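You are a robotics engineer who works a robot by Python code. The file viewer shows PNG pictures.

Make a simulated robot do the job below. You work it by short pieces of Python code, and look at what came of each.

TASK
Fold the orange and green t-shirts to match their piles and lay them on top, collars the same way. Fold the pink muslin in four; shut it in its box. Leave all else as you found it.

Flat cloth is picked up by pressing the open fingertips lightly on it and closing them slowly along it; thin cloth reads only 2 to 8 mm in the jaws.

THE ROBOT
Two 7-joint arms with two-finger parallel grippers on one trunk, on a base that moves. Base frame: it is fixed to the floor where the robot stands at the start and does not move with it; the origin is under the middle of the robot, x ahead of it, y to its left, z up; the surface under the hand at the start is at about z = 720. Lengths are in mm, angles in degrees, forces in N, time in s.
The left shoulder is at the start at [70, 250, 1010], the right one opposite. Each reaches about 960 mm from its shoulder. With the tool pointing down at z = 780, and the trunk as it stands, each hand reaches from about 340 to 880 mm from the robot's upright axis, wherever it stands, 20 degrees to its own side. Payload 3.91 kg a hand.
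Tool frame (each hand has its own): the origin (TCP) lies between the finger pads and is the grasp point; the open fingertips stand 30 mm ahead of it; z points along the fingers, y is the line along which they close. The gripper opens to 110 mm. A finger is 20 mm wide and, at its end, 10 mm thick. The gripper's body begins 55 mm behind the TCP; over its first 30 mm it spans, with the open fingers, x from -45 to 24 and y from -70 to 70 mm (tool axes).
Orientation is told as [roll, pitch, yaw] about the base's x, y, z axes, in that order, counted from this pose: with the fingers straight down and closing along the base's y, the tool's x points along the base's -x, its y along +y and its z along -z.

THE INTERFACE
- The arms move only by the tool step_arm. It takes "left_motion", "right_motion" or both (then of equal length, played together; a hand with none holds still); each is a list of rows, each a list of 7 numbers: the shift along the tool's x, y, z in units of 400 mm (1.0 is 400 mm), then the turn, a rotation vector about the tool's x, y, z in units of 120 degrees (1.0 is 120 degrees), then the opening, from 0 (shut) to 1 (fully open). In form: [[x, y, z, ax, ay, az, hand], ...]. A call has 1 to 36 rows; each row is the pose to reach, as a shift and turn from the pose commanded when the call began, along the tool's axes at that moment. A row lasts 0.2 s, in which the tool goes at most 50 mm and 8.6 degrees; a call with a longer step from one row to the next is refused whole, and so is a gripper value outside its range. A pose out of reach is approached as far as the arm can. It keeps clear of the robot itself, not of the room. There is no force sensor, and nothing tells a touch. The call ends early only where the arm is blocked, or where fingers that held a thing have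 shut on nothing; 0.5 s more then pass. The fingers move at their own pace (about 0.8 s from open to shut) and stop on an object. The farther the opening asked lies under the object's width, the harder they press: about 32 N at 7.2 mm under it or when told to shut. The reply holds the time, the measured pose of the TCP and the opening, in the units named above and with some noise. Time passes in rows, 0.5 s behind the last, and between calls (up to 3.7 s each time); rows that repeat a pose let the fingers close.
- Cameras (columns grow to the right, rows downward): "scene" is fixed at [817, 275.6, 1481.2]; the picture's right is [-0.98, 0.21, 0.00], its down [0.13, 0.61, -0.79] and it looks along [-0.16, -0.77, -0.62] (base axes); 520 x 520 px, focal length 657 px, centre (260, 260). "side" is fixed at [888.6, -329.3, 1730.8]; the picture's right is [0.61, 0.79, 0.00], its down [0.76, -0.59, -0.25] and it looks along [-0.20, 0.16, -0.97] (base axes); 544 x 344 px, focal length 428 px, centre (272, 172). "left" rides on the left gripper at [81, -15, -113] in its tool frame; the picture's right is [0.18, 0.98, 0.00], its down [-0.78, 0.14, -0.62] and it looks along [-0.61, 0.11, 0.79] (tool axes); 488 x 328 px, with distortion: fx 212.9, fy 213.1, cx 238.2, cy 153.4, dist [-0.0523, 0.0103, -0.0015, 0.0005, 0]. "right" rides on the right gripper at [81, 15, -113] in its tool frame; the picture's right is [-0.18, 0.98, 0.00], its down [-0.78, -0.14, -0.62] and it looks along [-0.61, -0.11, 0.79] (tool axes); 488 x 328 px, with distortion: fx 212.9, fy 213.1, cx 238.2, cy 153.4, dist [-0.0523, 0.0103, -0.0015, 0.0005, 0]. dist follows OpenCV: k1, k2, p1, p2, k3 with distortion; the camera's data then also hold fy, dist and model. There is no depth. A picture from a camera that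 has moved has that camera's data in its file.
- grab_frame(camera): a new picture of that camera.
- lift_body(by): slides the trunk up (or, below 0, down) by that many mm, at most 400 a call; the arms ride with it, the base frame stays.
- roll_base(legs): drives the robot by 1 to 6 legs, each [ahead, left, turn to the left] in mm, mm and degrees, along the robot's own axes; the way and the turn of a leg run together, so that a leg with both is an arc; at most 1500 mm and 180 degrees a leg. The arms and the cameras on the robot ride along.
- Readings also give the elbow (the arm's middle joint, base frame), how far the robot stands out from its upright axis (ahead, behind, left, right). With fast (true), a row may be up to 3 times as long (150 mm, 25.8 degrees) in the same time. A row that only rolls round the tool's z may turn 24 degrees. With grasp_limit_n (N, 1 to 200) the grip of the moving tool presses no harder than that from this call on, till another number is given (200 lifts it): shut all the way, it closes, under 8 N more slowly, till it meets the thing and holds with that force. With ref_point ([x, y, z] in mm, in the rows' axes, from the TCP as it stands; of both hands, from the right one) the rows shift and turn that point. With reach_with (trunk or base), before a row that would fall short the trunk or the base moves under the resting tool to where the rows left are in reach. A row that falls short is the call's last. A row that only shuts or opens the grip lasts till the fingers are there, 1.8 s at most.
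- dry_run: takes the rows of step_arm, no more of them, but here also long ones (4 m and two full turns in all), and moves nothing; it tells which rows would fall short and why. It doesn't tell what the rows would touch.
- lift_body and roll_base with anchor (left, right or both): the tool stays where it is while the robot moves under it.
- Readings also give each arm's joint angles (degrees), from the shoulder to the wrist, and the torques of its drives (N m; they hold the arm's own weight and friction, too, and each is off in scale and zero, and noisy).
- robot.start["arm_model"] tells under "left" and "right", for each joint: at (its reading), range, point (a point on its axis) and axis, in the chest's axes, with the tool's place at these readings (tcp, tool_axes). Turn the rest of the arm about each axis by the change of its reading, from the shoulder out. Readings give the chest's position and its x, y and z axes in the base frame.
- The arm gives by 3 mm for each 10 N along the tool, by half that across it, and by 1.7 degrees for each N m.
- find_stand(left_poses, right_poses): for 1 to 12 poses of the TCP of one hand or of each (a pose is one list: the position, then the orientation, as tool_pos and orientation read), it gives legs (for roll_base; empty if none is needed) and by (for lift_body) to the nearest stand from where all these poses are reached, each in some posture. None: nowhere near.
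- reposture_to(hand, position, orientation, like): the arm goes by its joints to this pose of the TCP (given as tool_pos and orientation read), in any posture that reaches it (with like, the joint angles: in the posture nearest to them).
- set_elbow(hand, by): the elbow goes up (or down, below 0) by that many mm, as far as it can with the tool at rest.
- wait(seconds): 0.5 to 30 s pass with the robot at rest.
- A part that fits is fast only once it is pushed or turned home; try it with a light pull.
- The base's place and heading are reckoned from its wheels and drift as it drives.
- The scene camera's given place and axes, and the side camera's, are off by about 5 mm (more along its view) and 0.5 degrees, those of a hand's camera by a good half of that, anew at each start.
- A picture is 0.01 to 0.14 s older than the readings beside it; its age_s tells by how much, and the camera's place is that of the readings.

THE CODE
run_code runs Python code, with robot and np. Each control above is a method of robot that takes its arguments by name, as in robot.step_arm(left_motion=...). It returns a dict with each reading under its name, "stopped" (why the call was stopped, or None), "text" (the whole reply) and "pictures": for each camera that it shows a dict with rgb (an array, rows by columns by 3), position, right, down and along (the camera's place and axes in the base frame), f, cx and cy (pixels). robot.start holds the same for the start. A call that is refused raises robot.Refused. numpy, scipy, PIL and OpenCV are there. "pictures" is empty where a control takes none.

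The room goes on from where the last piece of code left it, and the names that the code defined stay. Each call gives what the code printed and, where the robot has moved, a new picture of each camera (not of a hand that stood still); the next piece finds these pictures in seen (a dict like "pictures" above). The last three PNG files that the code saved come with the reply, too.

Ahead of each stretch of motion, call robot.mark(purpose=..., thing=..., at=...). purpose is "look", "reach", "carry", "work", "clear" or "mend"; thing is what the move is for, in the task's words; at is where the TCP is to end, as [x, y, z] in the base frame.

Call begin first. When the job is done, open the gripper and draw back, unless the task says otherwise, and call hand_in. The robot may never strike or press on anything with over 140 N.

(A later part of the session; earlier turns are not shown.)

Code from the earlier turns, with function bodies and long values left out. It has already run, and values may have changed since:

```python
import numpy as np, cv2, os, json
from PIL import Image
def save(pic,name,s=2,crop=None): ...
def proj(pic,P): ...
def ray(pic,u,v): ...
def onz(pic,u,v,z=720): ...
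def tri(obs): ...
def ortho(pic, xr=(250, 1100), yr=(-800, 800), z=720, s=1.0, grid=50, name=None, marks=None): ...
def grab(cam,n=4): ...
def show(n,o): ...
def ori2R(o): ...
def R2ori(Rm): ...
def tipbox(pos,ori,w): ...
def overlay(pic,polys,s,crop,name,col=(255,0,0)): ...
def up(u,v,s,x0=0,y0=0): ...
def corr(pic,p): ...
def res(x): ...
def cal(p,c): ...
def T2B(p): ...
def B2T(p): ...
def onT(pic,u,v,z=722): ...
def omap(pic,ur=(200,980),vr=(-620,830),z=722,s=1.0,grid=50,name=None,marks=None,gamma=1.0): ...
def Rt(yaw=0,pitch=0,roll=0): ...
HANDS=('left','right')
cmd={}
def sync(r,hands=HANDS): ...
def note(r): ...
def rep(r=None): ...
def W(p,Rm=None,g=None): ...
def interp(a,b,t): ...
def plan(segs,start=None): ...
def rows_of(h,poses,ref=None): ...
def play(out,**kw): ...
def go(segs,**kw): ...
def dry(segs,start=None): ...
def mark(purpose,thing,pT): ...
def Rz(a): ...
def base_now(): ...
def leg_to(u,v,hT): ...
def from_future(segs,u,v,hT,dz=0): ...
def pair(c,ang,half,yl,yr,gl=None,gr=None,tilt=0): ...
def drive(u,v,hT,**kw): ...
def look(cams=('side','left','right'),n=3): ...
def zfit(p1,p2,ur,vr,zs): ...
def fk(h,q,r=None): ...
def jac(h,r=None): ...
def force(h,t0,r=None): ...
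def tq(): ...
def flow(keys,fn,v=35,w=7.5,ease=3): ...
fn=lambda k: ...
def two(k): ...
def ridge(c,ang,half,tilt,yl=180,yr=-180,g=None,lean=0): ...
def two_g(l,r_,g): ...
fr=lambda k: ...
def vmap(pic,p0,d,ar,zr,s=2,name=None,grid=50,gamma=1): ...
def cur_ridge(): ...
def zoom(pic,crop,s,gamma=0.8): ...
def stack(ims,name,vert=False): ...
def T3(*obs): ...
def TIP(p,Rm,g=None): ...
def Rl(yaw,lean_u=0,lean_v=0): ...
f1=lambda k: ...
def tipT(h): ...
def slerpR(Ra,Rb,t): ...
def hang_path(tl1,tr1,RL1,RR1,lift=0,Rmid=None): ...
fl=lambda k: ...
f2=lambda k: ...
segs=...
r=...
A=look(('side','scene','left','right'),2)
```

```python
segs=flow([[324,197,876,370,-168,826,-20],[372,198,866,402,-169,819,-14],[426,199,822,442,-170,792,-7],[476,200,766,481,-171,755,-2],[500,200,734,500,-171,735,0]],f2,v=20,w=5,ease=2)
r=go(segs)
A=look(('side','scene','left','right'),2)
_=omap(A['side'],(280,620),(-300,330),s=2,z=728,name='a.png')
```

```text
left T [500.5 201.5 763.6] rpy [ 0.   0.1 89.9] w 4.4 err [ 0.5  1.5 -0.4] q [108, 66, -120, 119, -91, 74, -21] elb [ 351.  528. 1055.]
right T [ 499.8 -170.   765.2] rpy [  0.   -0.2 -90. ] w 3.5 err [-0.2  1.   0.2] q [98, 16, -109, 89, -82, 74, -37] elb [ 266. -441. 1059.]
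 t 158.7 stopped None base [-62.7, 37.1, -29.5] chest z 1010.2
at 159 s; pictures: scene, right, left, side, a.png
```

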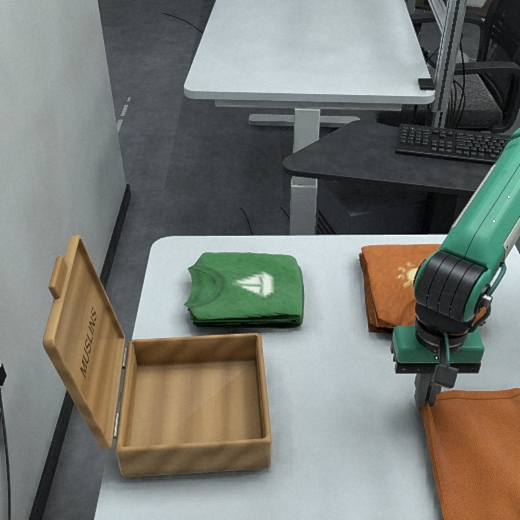

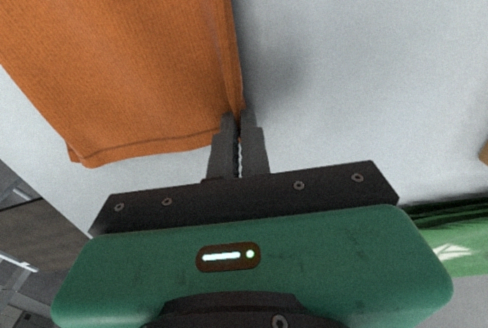

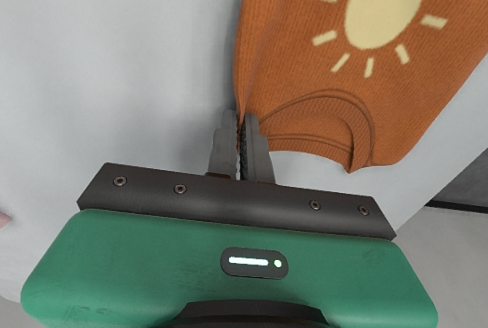

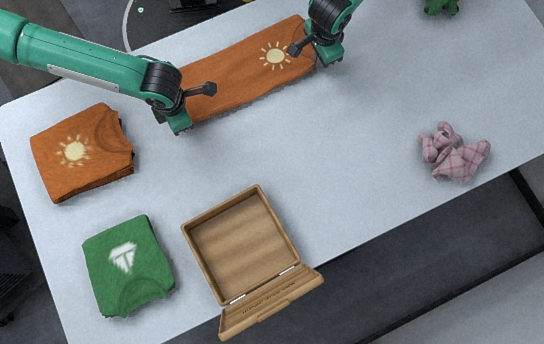

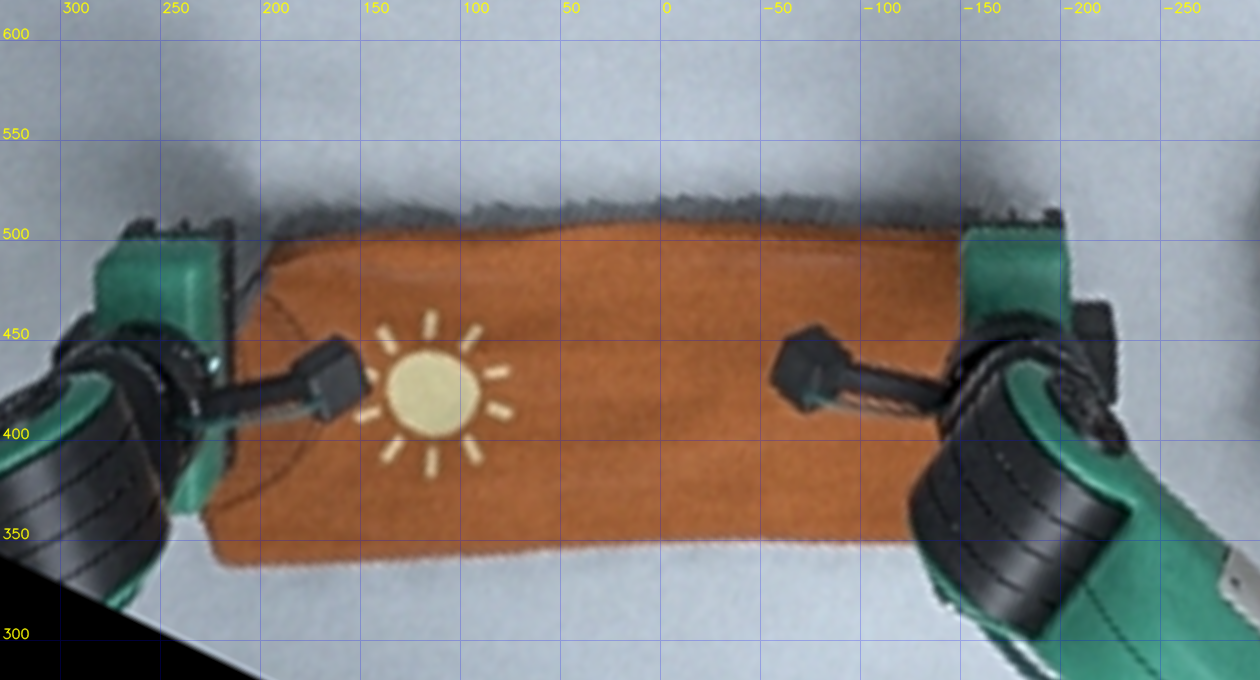

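```python
mark('clear','orange t-shirt',[508,200,802])
r=go([two_g([504,200,765],[504,-171,766],16),two_g([509,200,769],[509,-171,770],26),two_g([513,200,781],[513,-171,782],32),two_g([510,198,804],[508,-169,805],38)])
mark('reach','orange t-shirt',[480,25,753])
segs=[{'left':W([510,130,835],Rl(135,-12),52),'right':W([430,-85,835],Rl(-135,12),52)},ridge([431,25,790],0,40,26,g=52)]
r=dry(segs+[ridge([431,25,724],0,35,26),ridge([431,25,990],0,35,26)])
if 'every row' in r['text']:
    r=go(segs)
    A=look(('side','scene','left','right'),3)
    _=omap(A['side'],(280,620),(-300,330),s=2,z=728,name='a.png')
    i1=omap(A['left'],(310,560),(-210,260),s=2.5,z=730,marks=[(466,25),(396,25)])
    i2=omap(A['right'],(310,560),(-210,260),s=2.5,z=730,marks=[(466,25),(396,25)])
    stack([i1,i2],'b.png',True)
```

```text
left T [510.2 199.4 804.2] rpy [ 0.2  0.2 89.9] w 37.5 err [0.2 1.4 0.2] q [112, 66, -119, 118, -86, 78, -23] elb [ 349.  528. 1069.]
right T [ 507.8 -168.3  804.7] rpy [  0.2  -0.4 -89.9] w 38.4 err [-0.2  0.7 -0.3] q [101, 16, -107, 88, -80, 77, -38] elb [ 264. -439. 1078.]
 t 160.2 stopped None base [-62.7, 37.1, -29.5] chest z 1010.4
20 rows: every row is in reach
left T [484.6  26.  817.3] rpy [ 1.00e-01 -2.61e+01  1.80e+02] w 52.4 err [0.4 1.  0.3] q [109, 37, -119, 99, -52, 80, 67] elb [ 447.  358. 1108.]
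right T [377.3  25.6 816.2] rpy [   0.2   26.  -179.8] w 52.4 err [-0.5  0.6 -0.8] q [109, -3, -107, 114, -107, 72, 104] elb [ 298. -316. 1131.]
 t 163.1 stopped None base [-62.6, 37.1, -29.5] chest z 1009.1
at 163 s; pictures: scene, right, left, side, a.png, b.png
```

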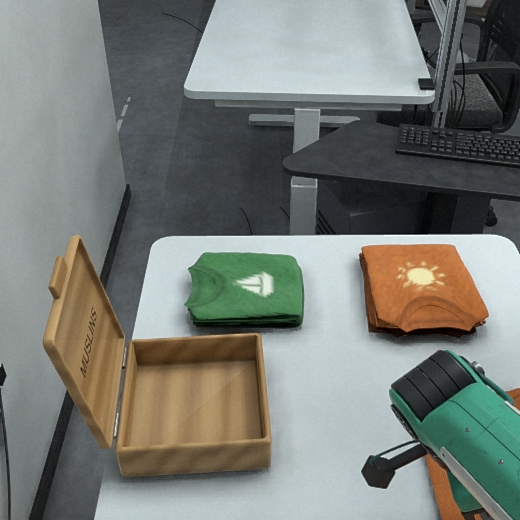

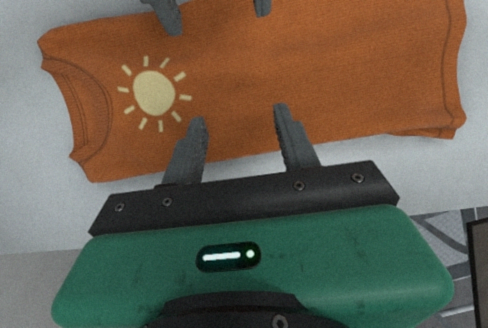

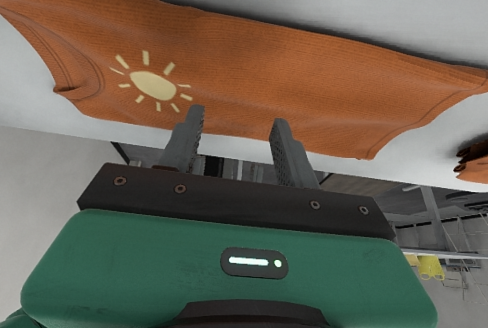

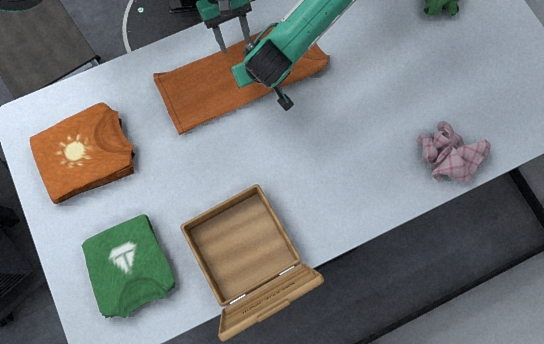

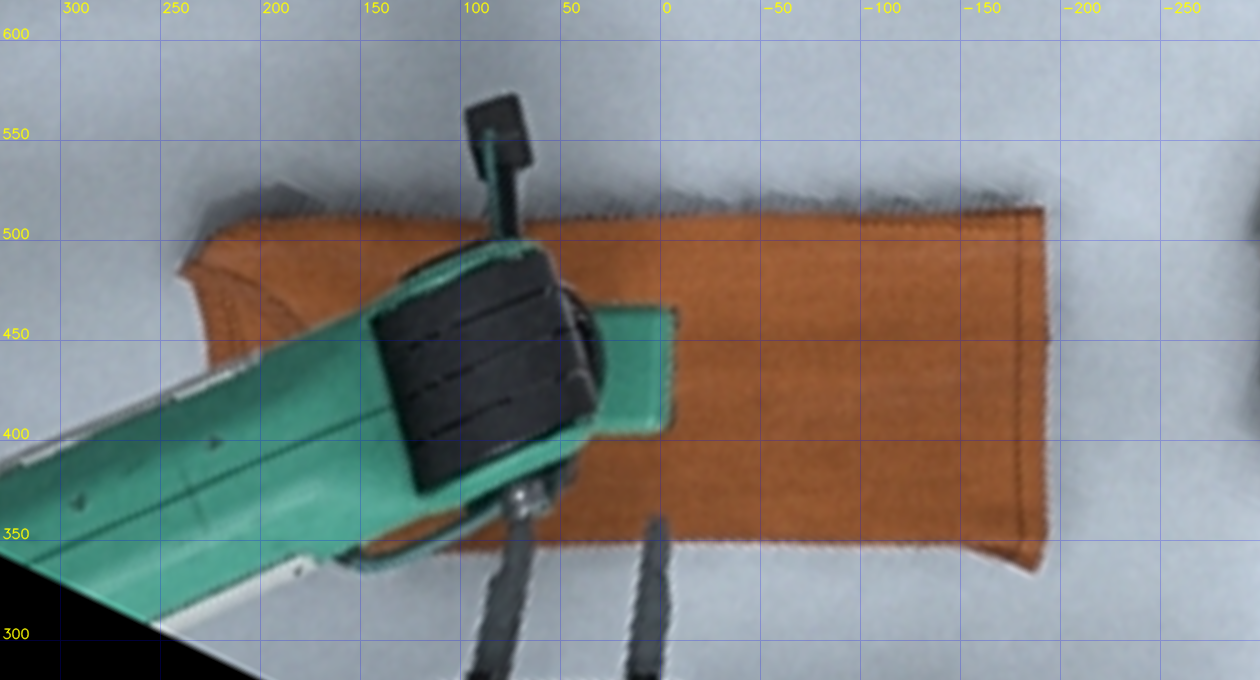

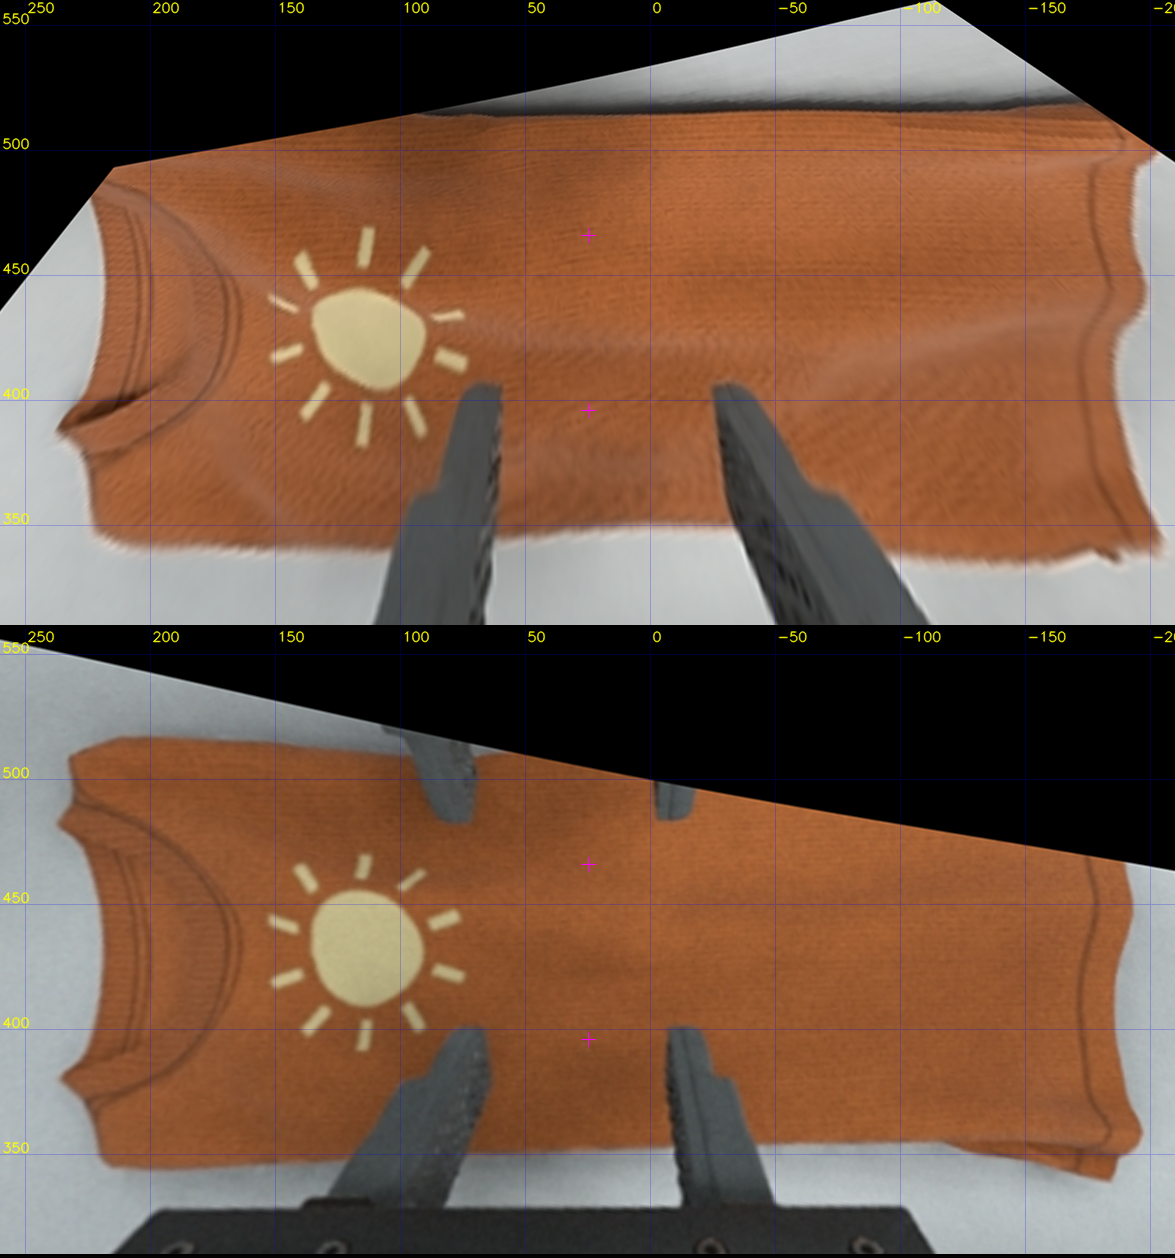

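```python
r=go([ridge([432,23,748],0,35,26,g=54)|{'v':22},ridge([432,23,724],0,35,26,g=54)|{'v':8},{'n':1}])
if all(1.5<r[h+'_tool_pos'][2]-cmd[h][0][2]<8 for h in HANDS):
    r=go([ridge([432,23,724.3],0,35,26,g=0)|{'n':10},{'n':2}])
A=look(('left','right'),2)
stack([zoom(A['left'],(60,0,420,200),3,0.7),zoom(A['right'],(60,0,420,200),3,0.7)],'a.png',True)
```

```text
left T [479.7  24.8 754.7] rpy [  0.2 -26.  179.9] w 52.7 err [-0.4  1.8  3.7] q [103, 36, -121, 98, -56, 74, 66] elb [ 458.  348. 1076.]
right T [383.4  24.  755.8] rpy [   0.2   26.4 -179.7] w 52.2 err [-0.5  1.   4.8] q [103, -5, -113, 112, -115, 69, 107] elb [ 310. -307. 1093.]
 t 164.5 stopped None base [-62.6, 37.1, -29.4] chest z 1009.3
left T [480.9  24.1 754.8] rpy [ -0.3 -26.2 179.9] w 6.9 err [0.7 1.1 3.5] q [103, 36, -121, 98, -56, 75, 66] elb [ 458.  346. 1076.]
right T [383.5  23.6 756. ] rpy [ 1.000e-01  2.610e+01 -1.798e+02] w 7.6 err [-0.4  0.6  4.7] q [103, -5, -113, 112, -114, 69, 107] elb [ 310. -308. 1092.]
 t 172.2 stopped None base [-62.7, 37.1, -29.5] chest z 1008.8
at 172 s; pictures: scene, right, left, side, a.png
```

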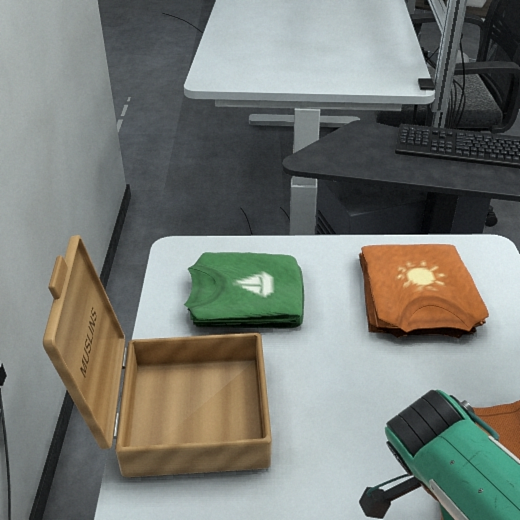

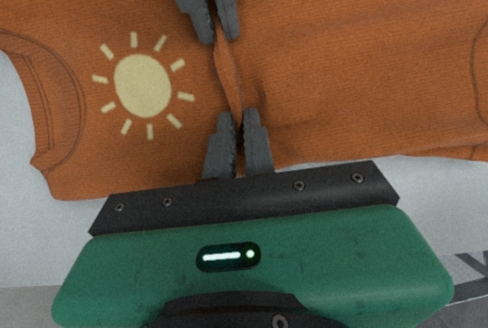

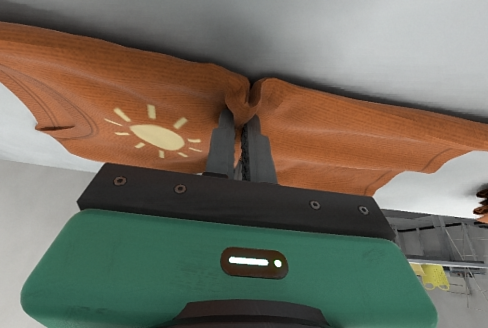

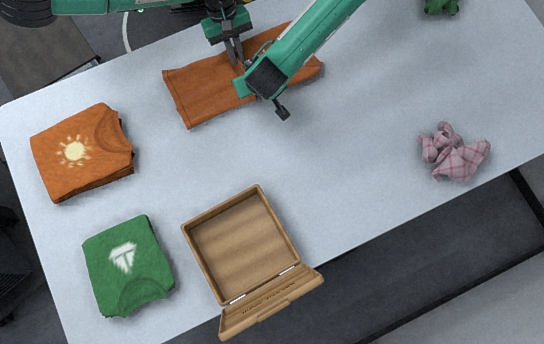

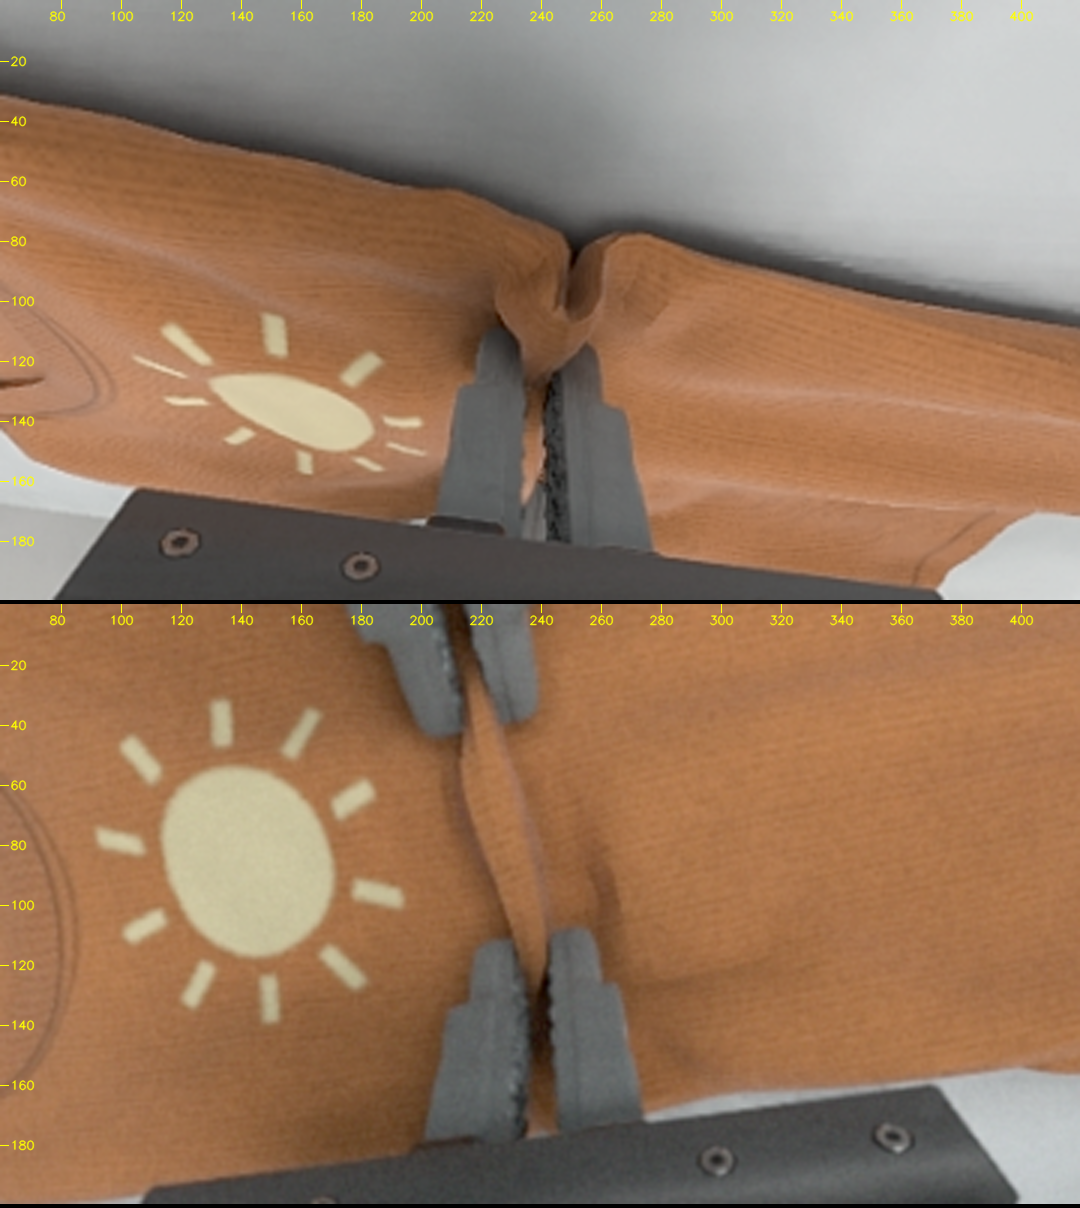

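```python
mark('carry','orange t-shirt',[505,-500,800])
fr=lambda k: ridge(k[:3],k[3],k[4],26)
r=go(flow([[432,23,724.3,0,35],[433,23,760,0,35.3],[450,10,980,0,35.5]],fr,v=26))
lay=[fr([456,-272,962,0,35.5]),fr([456,-362,899,0,35.5]),fr([456,-505,770,0,35.5]),fr([456,-525,810,0,35.5])]
for bp in [(-25,10,-44),(-20,10,-48)]:
    print(bp); dry(from_future(lay,*bp))
A=look(('side','scene','left','right'),2)
stack([zoom(A['left'],(110,0,370,170),4,0.7),zoom(A['right'],(110,0,370,170),4,0.7)],'a.png',True)
```

```text
left T [ 498.3   11.8 1007.7] rpy [-1.000e-01 -2.610e+01  1.799e+02] w 6.4 err [-0.3  1.8  0.7] q [122, 34, -112, 90, -40, 98, 69] elb [ 421.  347. 1185.]
right T [ 400.8   11.  1006.2] rpy [   0.    26.  -179.8] w 6.9 err [-0.6  1.  -0.8] q [121, 4, -91, 107, -86, 80, 86] elb [ 249. -352. 1216.]
 t 175.2 stopped None base [-62.7, 37.1, -29.4] chest z 1009.6
(-25, 10, -44)
13 rows: every row is in reach
(-20, 10, -48)
13 rows: every row is in reach
at 177 s; pictures: scene, right, left, side, a.png
```

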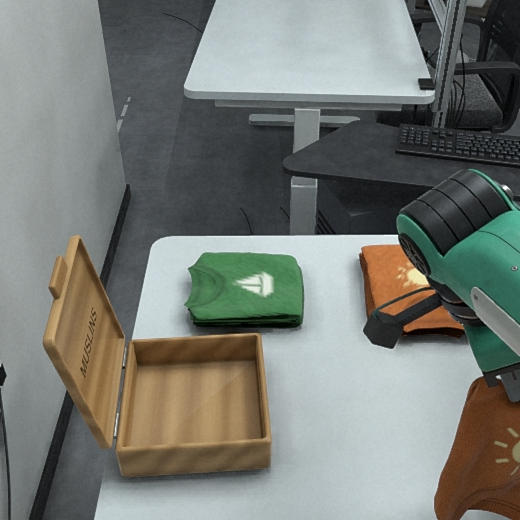

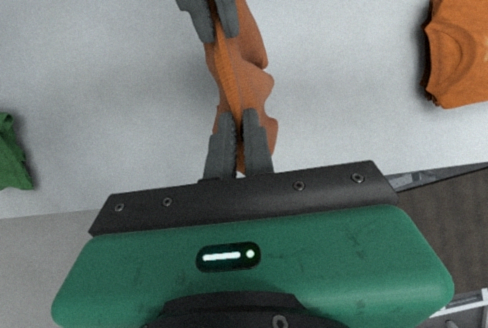

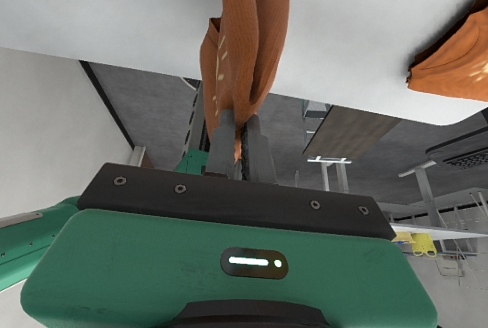

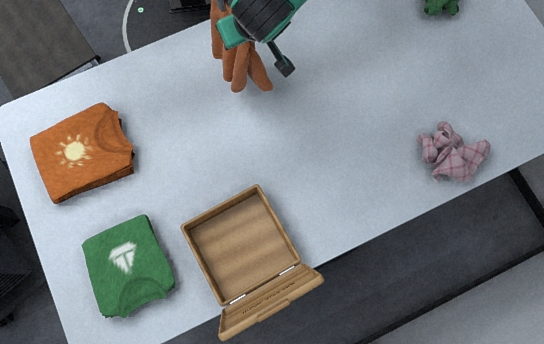

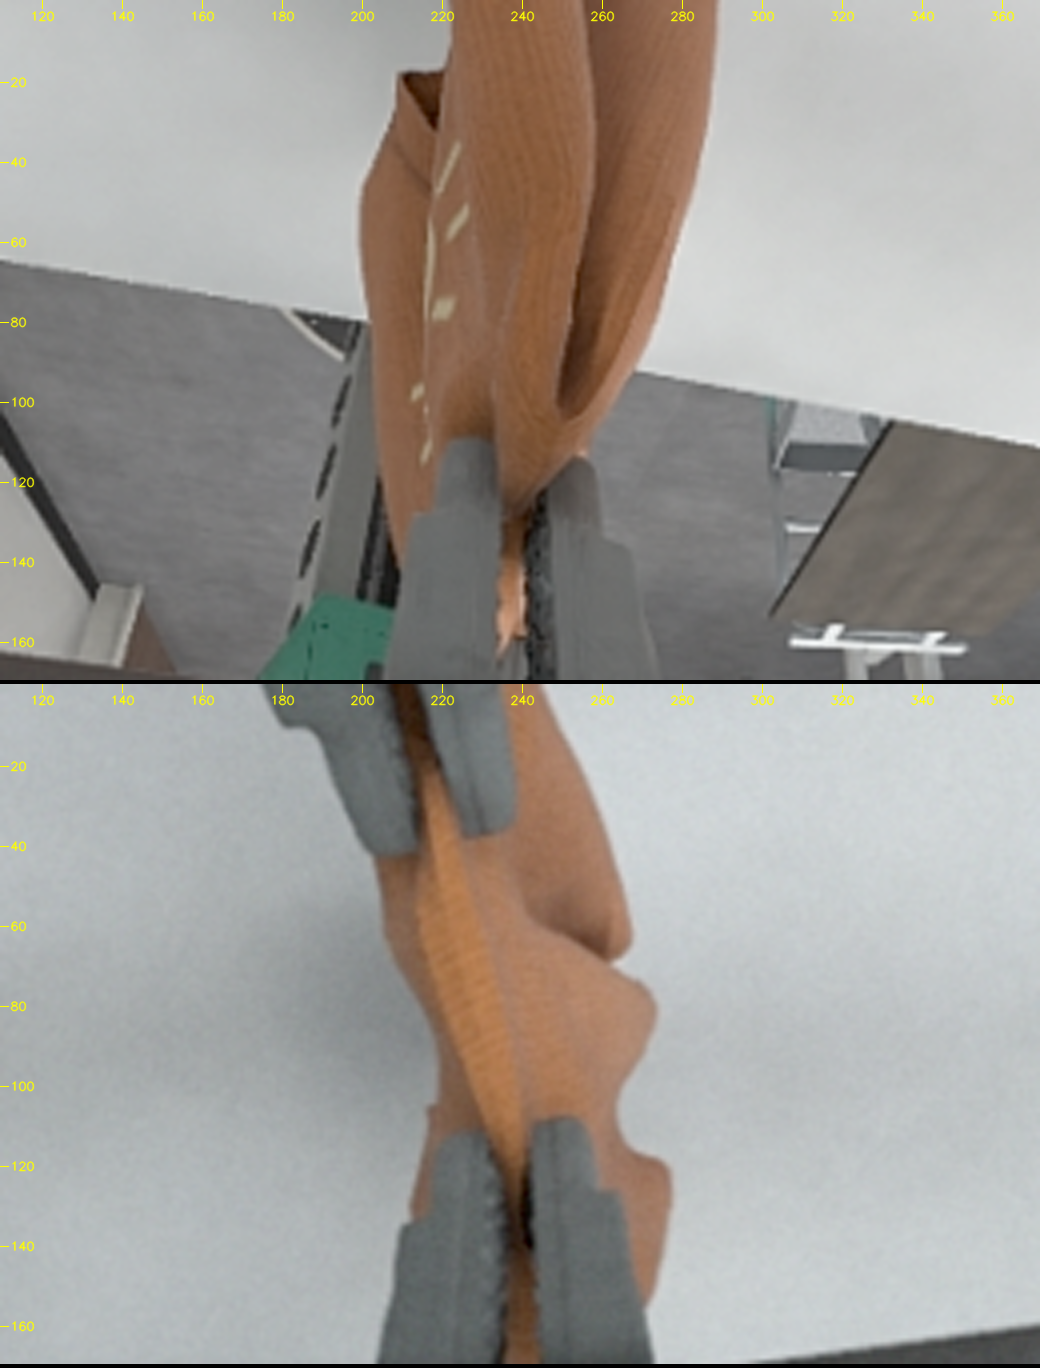

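```python
rep()
print(np.round(cur_ridge(),1))
r=drive(-25,10,-44)
k0=cur_ridge(); print(np.round(k0,1))
if not r['stopped']:
    r=go(flow([k0,[457,-266,966,0,35.5]],fr,v=20,w=4.5,ease=2))
A=look(('side','scene','left','right'),3)
i1=omap(A['left'],(300,620),(-600,-200),s=2,z=750); i2=omap(A['right'],(300,620),(-600,-200),s=2,z=750)
stack([i1,i2],'a.png')
_=vmap(A['scene'],(0,-245),(1,0),(320,620),(720,1020),s=2.5,gamma=.7,name='b.png')
```

```text
left T [ 498.3   11.8 1007.7] rpy [-1.000e-01 -2.610e+01  1.799e+02] w 6.4 err [-0.3  1.8  0.7] q [122, 34, -112, 90, -40, 98, 69] elb [ 421.  347. 1185.]
right T [ 400.8   11.  1006.2] rpy [   0.    26.  -179.8] w 6.9 err [-0.6  1.  -0.8] q [121, 4, -91, 107, -86, 80, 86] elb [ 249. -352. 1216.]
 t 175.2 stopped None base [-62.7, 37.1, -29.4] chest z 1009.6
[450.   10.  980.    0.   35.5]
leg [ 45.   11.2 -26.6]
left T [ 475.6 -256.5 1007.8] rpy [ -0.2 -26.1 153.1] w 6.4 err [0. 0. 0.] q [122, 34, -112, 90, -40, 98, 69] elb [ 559.   79. 1185.]
right T [ 388.5 -212.8 1006.9] rpy [-1.000e-01  2.600e+01  1.533e+02] w 6.7 err [0. 0. 0.] q [121, 4, -91, 107, -86, 80, 86] elb [  88. -467. 1216.]
 t 178.6 stopped None base [-15.0, 14.0, -56.7] chest z 1009.4
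[ 432.1 -234.5  980.4  -26.6   35.6]
left T [ 506.  -265.1  992.6] rpy [-1.00e-01 -2.59e+01  1.80e+02] w 6.4 err [ 0.3  0.9 -0.4] q [123, 38, -115, 90, -39, 87, 88] elb [ 565.  107. 1179.]
right T [ 409.2 -265.4  992.3] rpy [-1.000e-01  2.600e+01  1.798e+02] w 6.7 err [ 0.9  0.6 -0.7] q [112, 13, -89, 106, -88, 72, 51] elb [  61. -525. 1161.]
 t 181.5 stopped None base [-15.0, 14.1, -56.7] chest z 1009.4
at 182 s; pictures: scene, right, left, side, a.png, b.png
```

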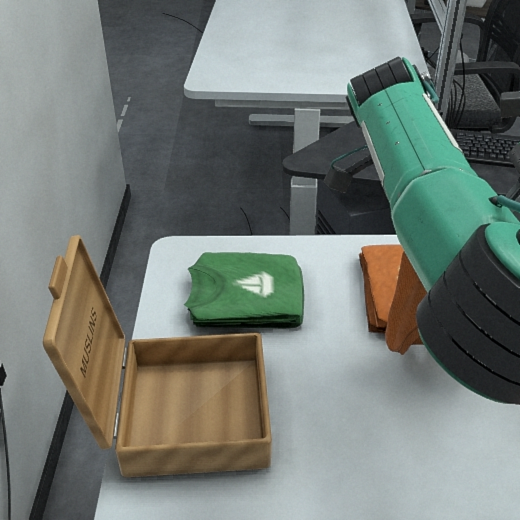

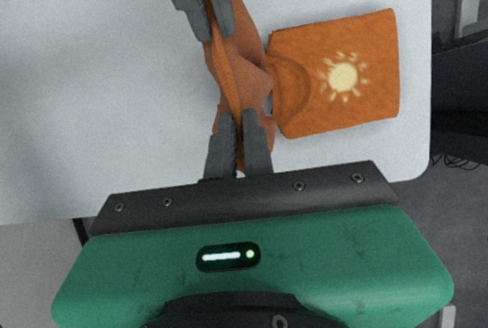

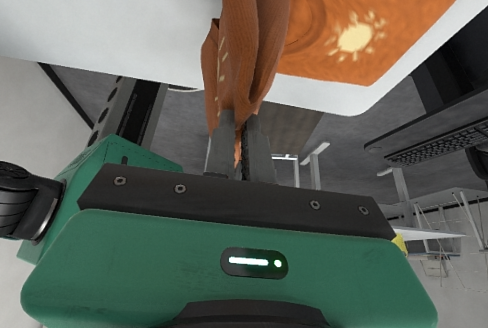

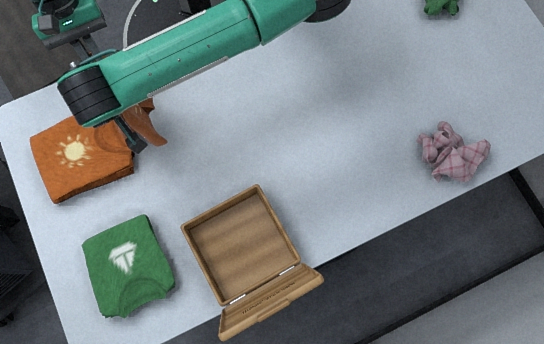

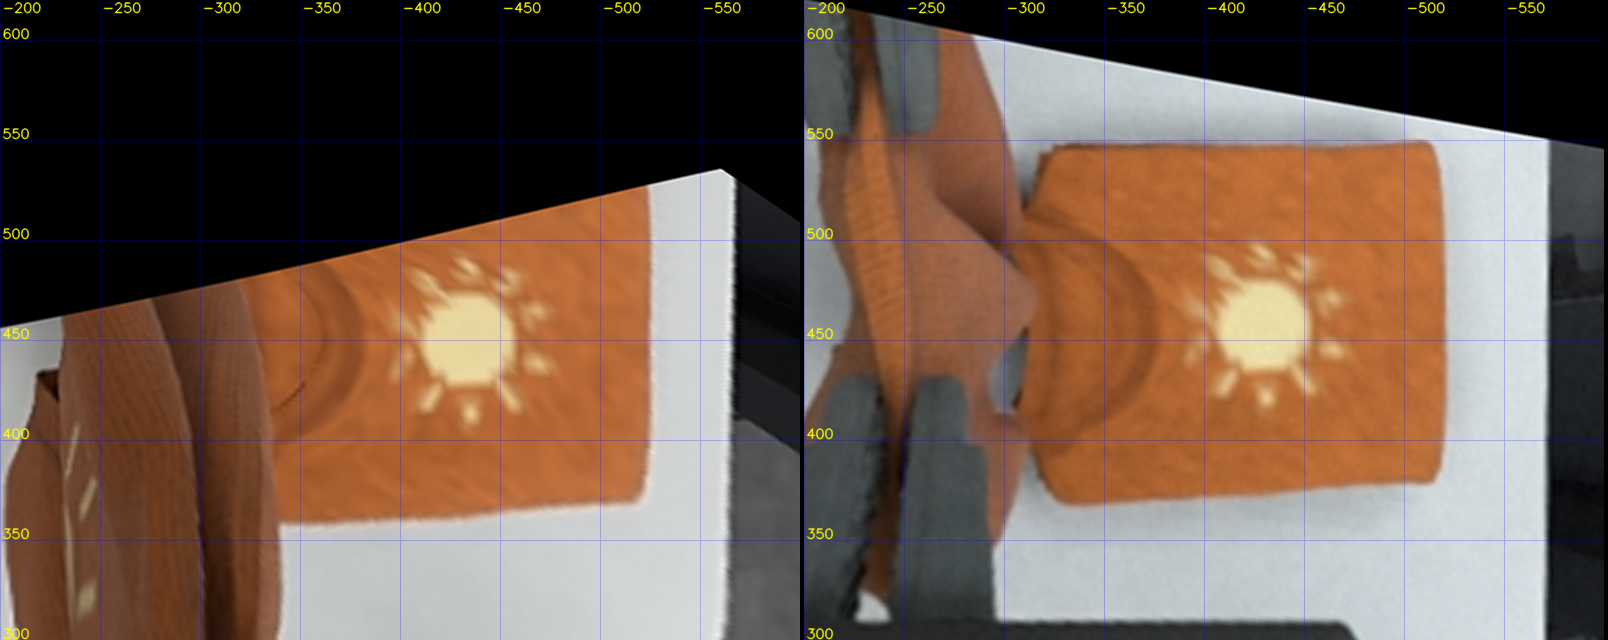

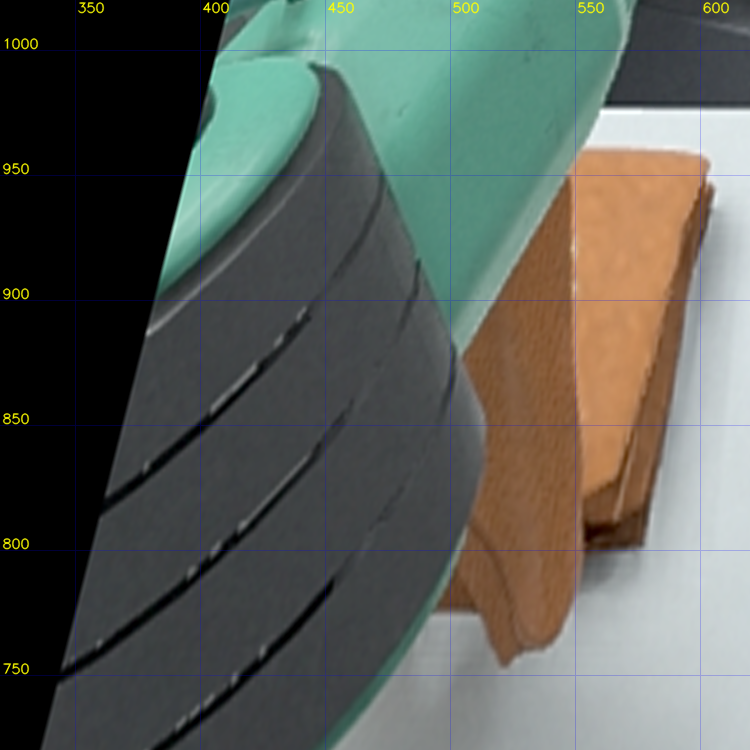

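```python
keys=[[457,-266,966,0,35.5],[455,-274,940,0,35.5],[455,-305,924,0,35.5],[455,-364,894,0,35.5],[455,-423,846,0,35.5],[455,-473,798,0,35.5],[455,-502,775,0,35.5]]
segs=flow(keys,fr,v=20,ease=2)
r=dry(segs)
if 'every row' in r['text']: r=go(segs)
A=look(('side','scene','left','right'),3)
i1=omap(A['side'],(300,620),(-600,-220),s=2,z=770); i2=omap(A['scene'],(300,620),(-600,-220),s=2,z=770)
i3=omap(A['left'],(300,620),(-600,-220),s=2,z=770); i4=omap(A['right'],(300,620),(-600,-220),s=2,z=770)
Image.fromarray(np.vstack([np.hstack([i1,i2]),np.hstack([i3,i4])])).save('a.png')
```

```text
18 rows: every row is in reach
left T [ 503.3 -502.6  803.5] rpy [-1.0e-01 -2.6e+01  1.8e+02] w 6.7 err [-0.3 -0.6  1.5] q [95, 2, -115, 37, -41, 86, 73] elb [ 482. -149. 1037.]
right T [ 407.  -501.3  805.2] rpy [ -0.2  26.5 180. ] w 7.1 err [0.7 0.7 3.2] q [94, 31, -101, 96, -97, 56, 23] elb [ -32. -601. 1033.]
 t 186.1 stopped None base [-15.0, 14.2, -56.6] chest z 1009.8
at 186 s; pictures: scene, right, left, side, a.png
```

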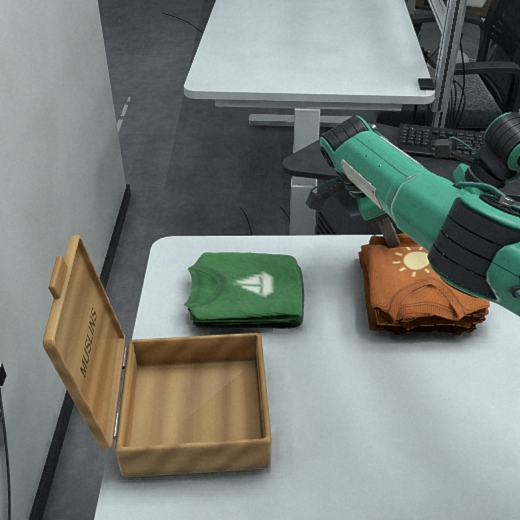

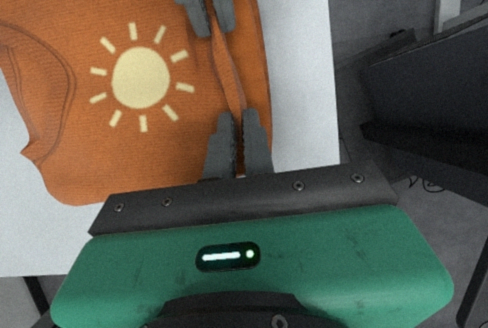

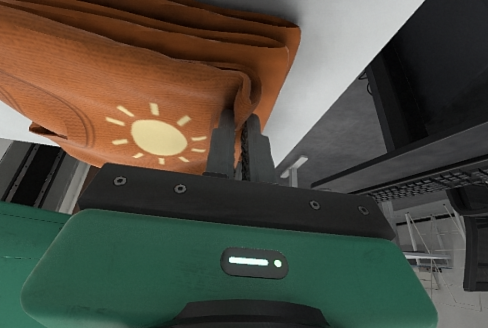

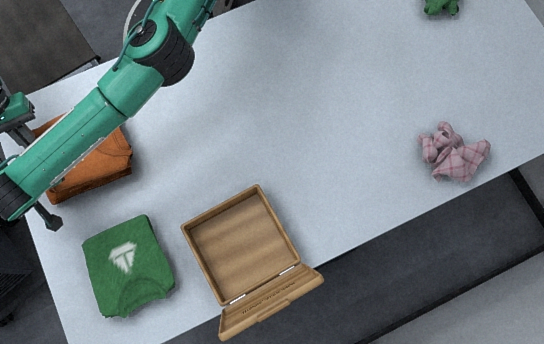

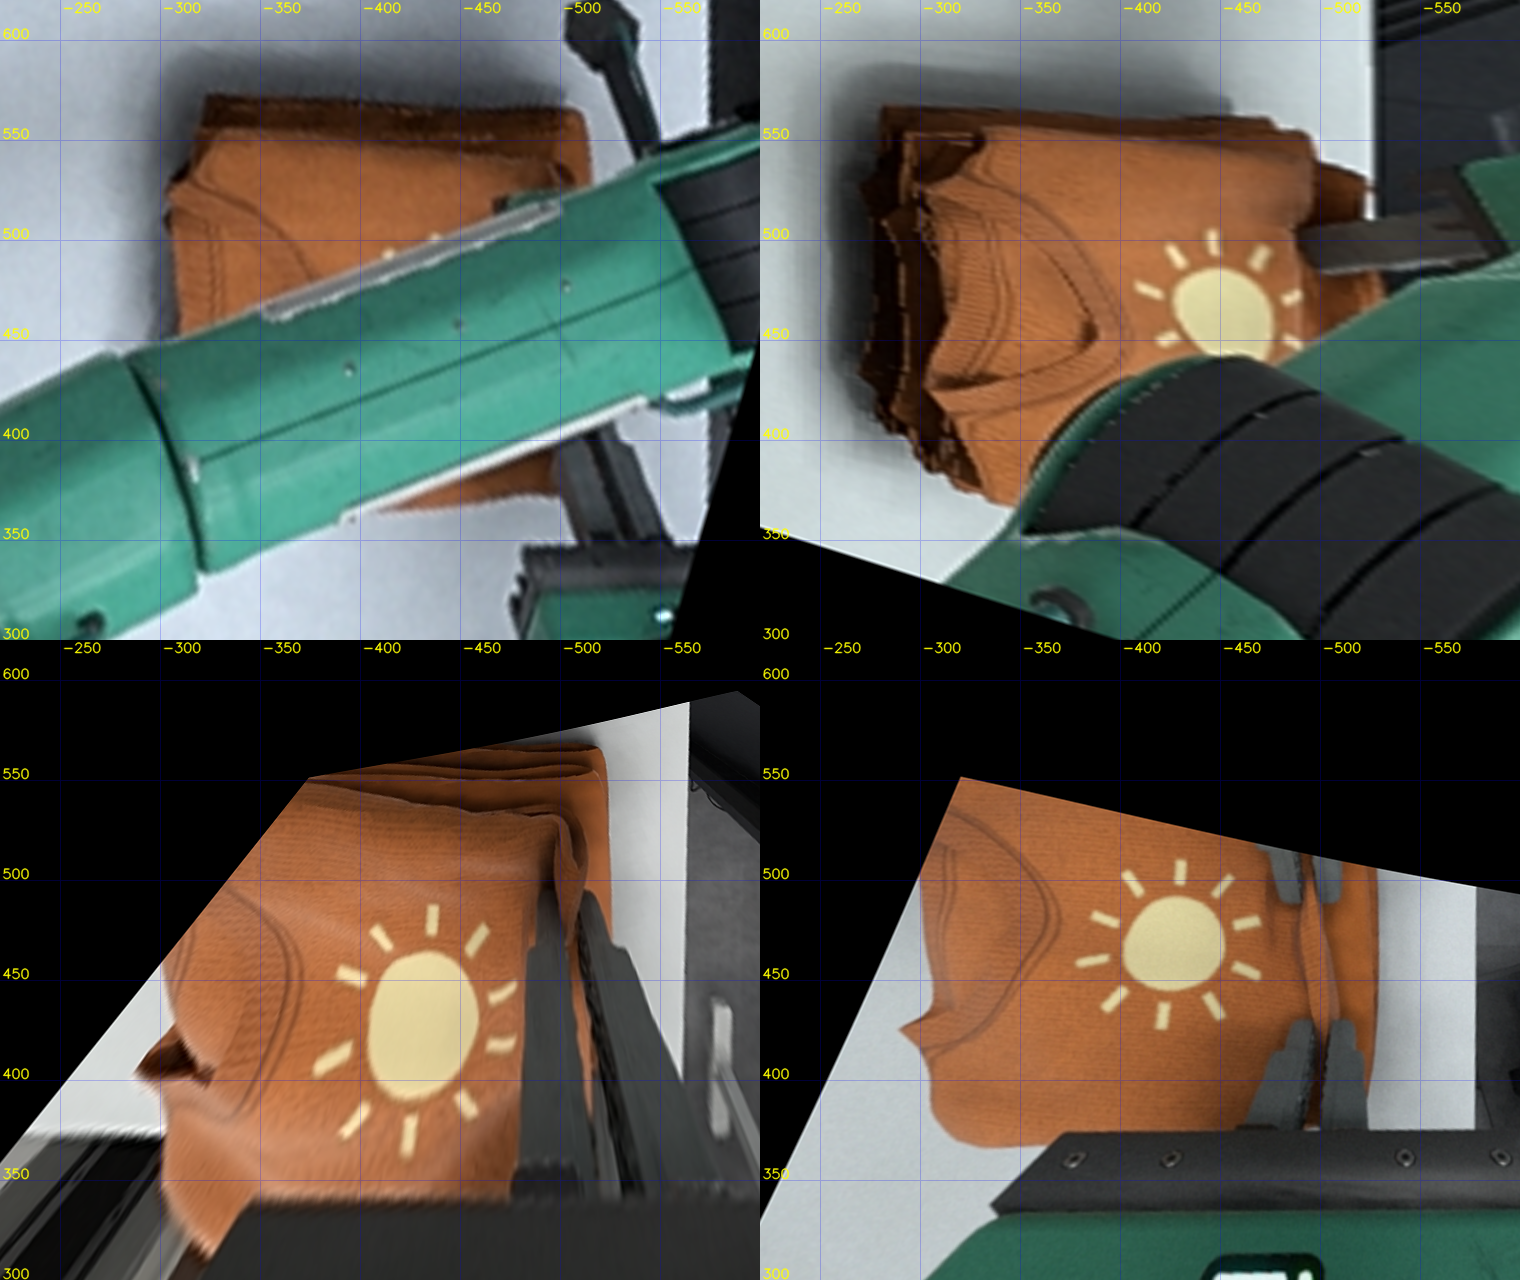

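```python
mark('clear','orange t-shirt',[510,-490,900])
r=go([ridge([455,-505,776],0,35.5,26,g=18),ridge([455,-511,779],0,35.5,26,g=28),ridge([455,-517,790],0,36,26,g=34),ridge([455,-519,812],0,38,26,g=38),ridge([455,-500,855],0,44,24,g=42)])
r=go([{'left':W([545,-330,960],Rl(160,-10),42),'right':W([360,-430,950],Rl(-165,12),42),'v':42},{'left':W([560,-110,1000],Rt(125),42),'right':W([300,-330,990],Rt(-140),42),'v':42}])
r=drive(-40,230,-5)
A=look(('side','scene','left','right'),4)
i1=omap(A['side'],(300,620),(-600,-220),s=2.4,z=775); i2=omap(A['scene'],(300,620),(-600,-220),s=2.4,z=775)
stack([i1,i2],'a.png')
stack([zoom(A['scene'],(340,215,520,355),8,0.7)],'b.png')
```

```text
left T [ 511.6 -501.5  882.9] rpy [  -0.3  -24.  -179.9] w 41.6 err [ 0.4 -1.5  0.5] q [101, 2, -114, 37, -41, 92, 76] elb [ 480. -144. 1081.]
right T [ 399.7 -499.5  882.3] rpy [ -0.2  24.3 180. ] w 42.1 err [ 0.9  0.5 -0.1] q [101, 32, -98, 96, -90, 64, 21] elb [ -37. -598. 1075.]
 t 188.7 stopped None base [-15.1, 14.1, -56.6] chest z 1010.3
left T [ 560.6 -108.8 1000.5] rpy [ 1.000e-01 -2.000e-01  1.253e+02] w 41.6 err [0.6 1.2 0.5] q [136, 59, -118, 111, -65, 94, 37] elb [ 553.  262. 1159.]
right T [ 301.3 -329.   990.4] rpy [ 1.000e-01  2.000e-01 -1.397e+02] w 42.1 err [1.3 1.  0.4] q [114, 22, -90, 107, -66, 92, 1] elb [   6. -555. 1163.]
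 t 192.1 stopped None base [-15.0, 14.1, -56.6] chest z 1008.4
leg [-114.6  193.5   39.6]
left T [477.1 514.7 999.8] rpy [ 1.000e-01 -1.000e-01  1.655e+02] w 41.6 err [0. 0. 0.] q [136, 59, -118, 111, -65, 94, 37] elb [ 232.  793. 1159.]
right T [421.3 179.1 990. ] rpy [  0.1   0.1 -99.5] w 42.1 err [0. 0. 0.] q [114, 22, -90, 107, -66, 92, 1] elb [ 342. -185. 1163.]
 t 194.7 stopped None base [3.5, 227.9, -16.6] chest z 1008.6
at 195 s; pictures: scene, right, left, side, a.png, b.png
```

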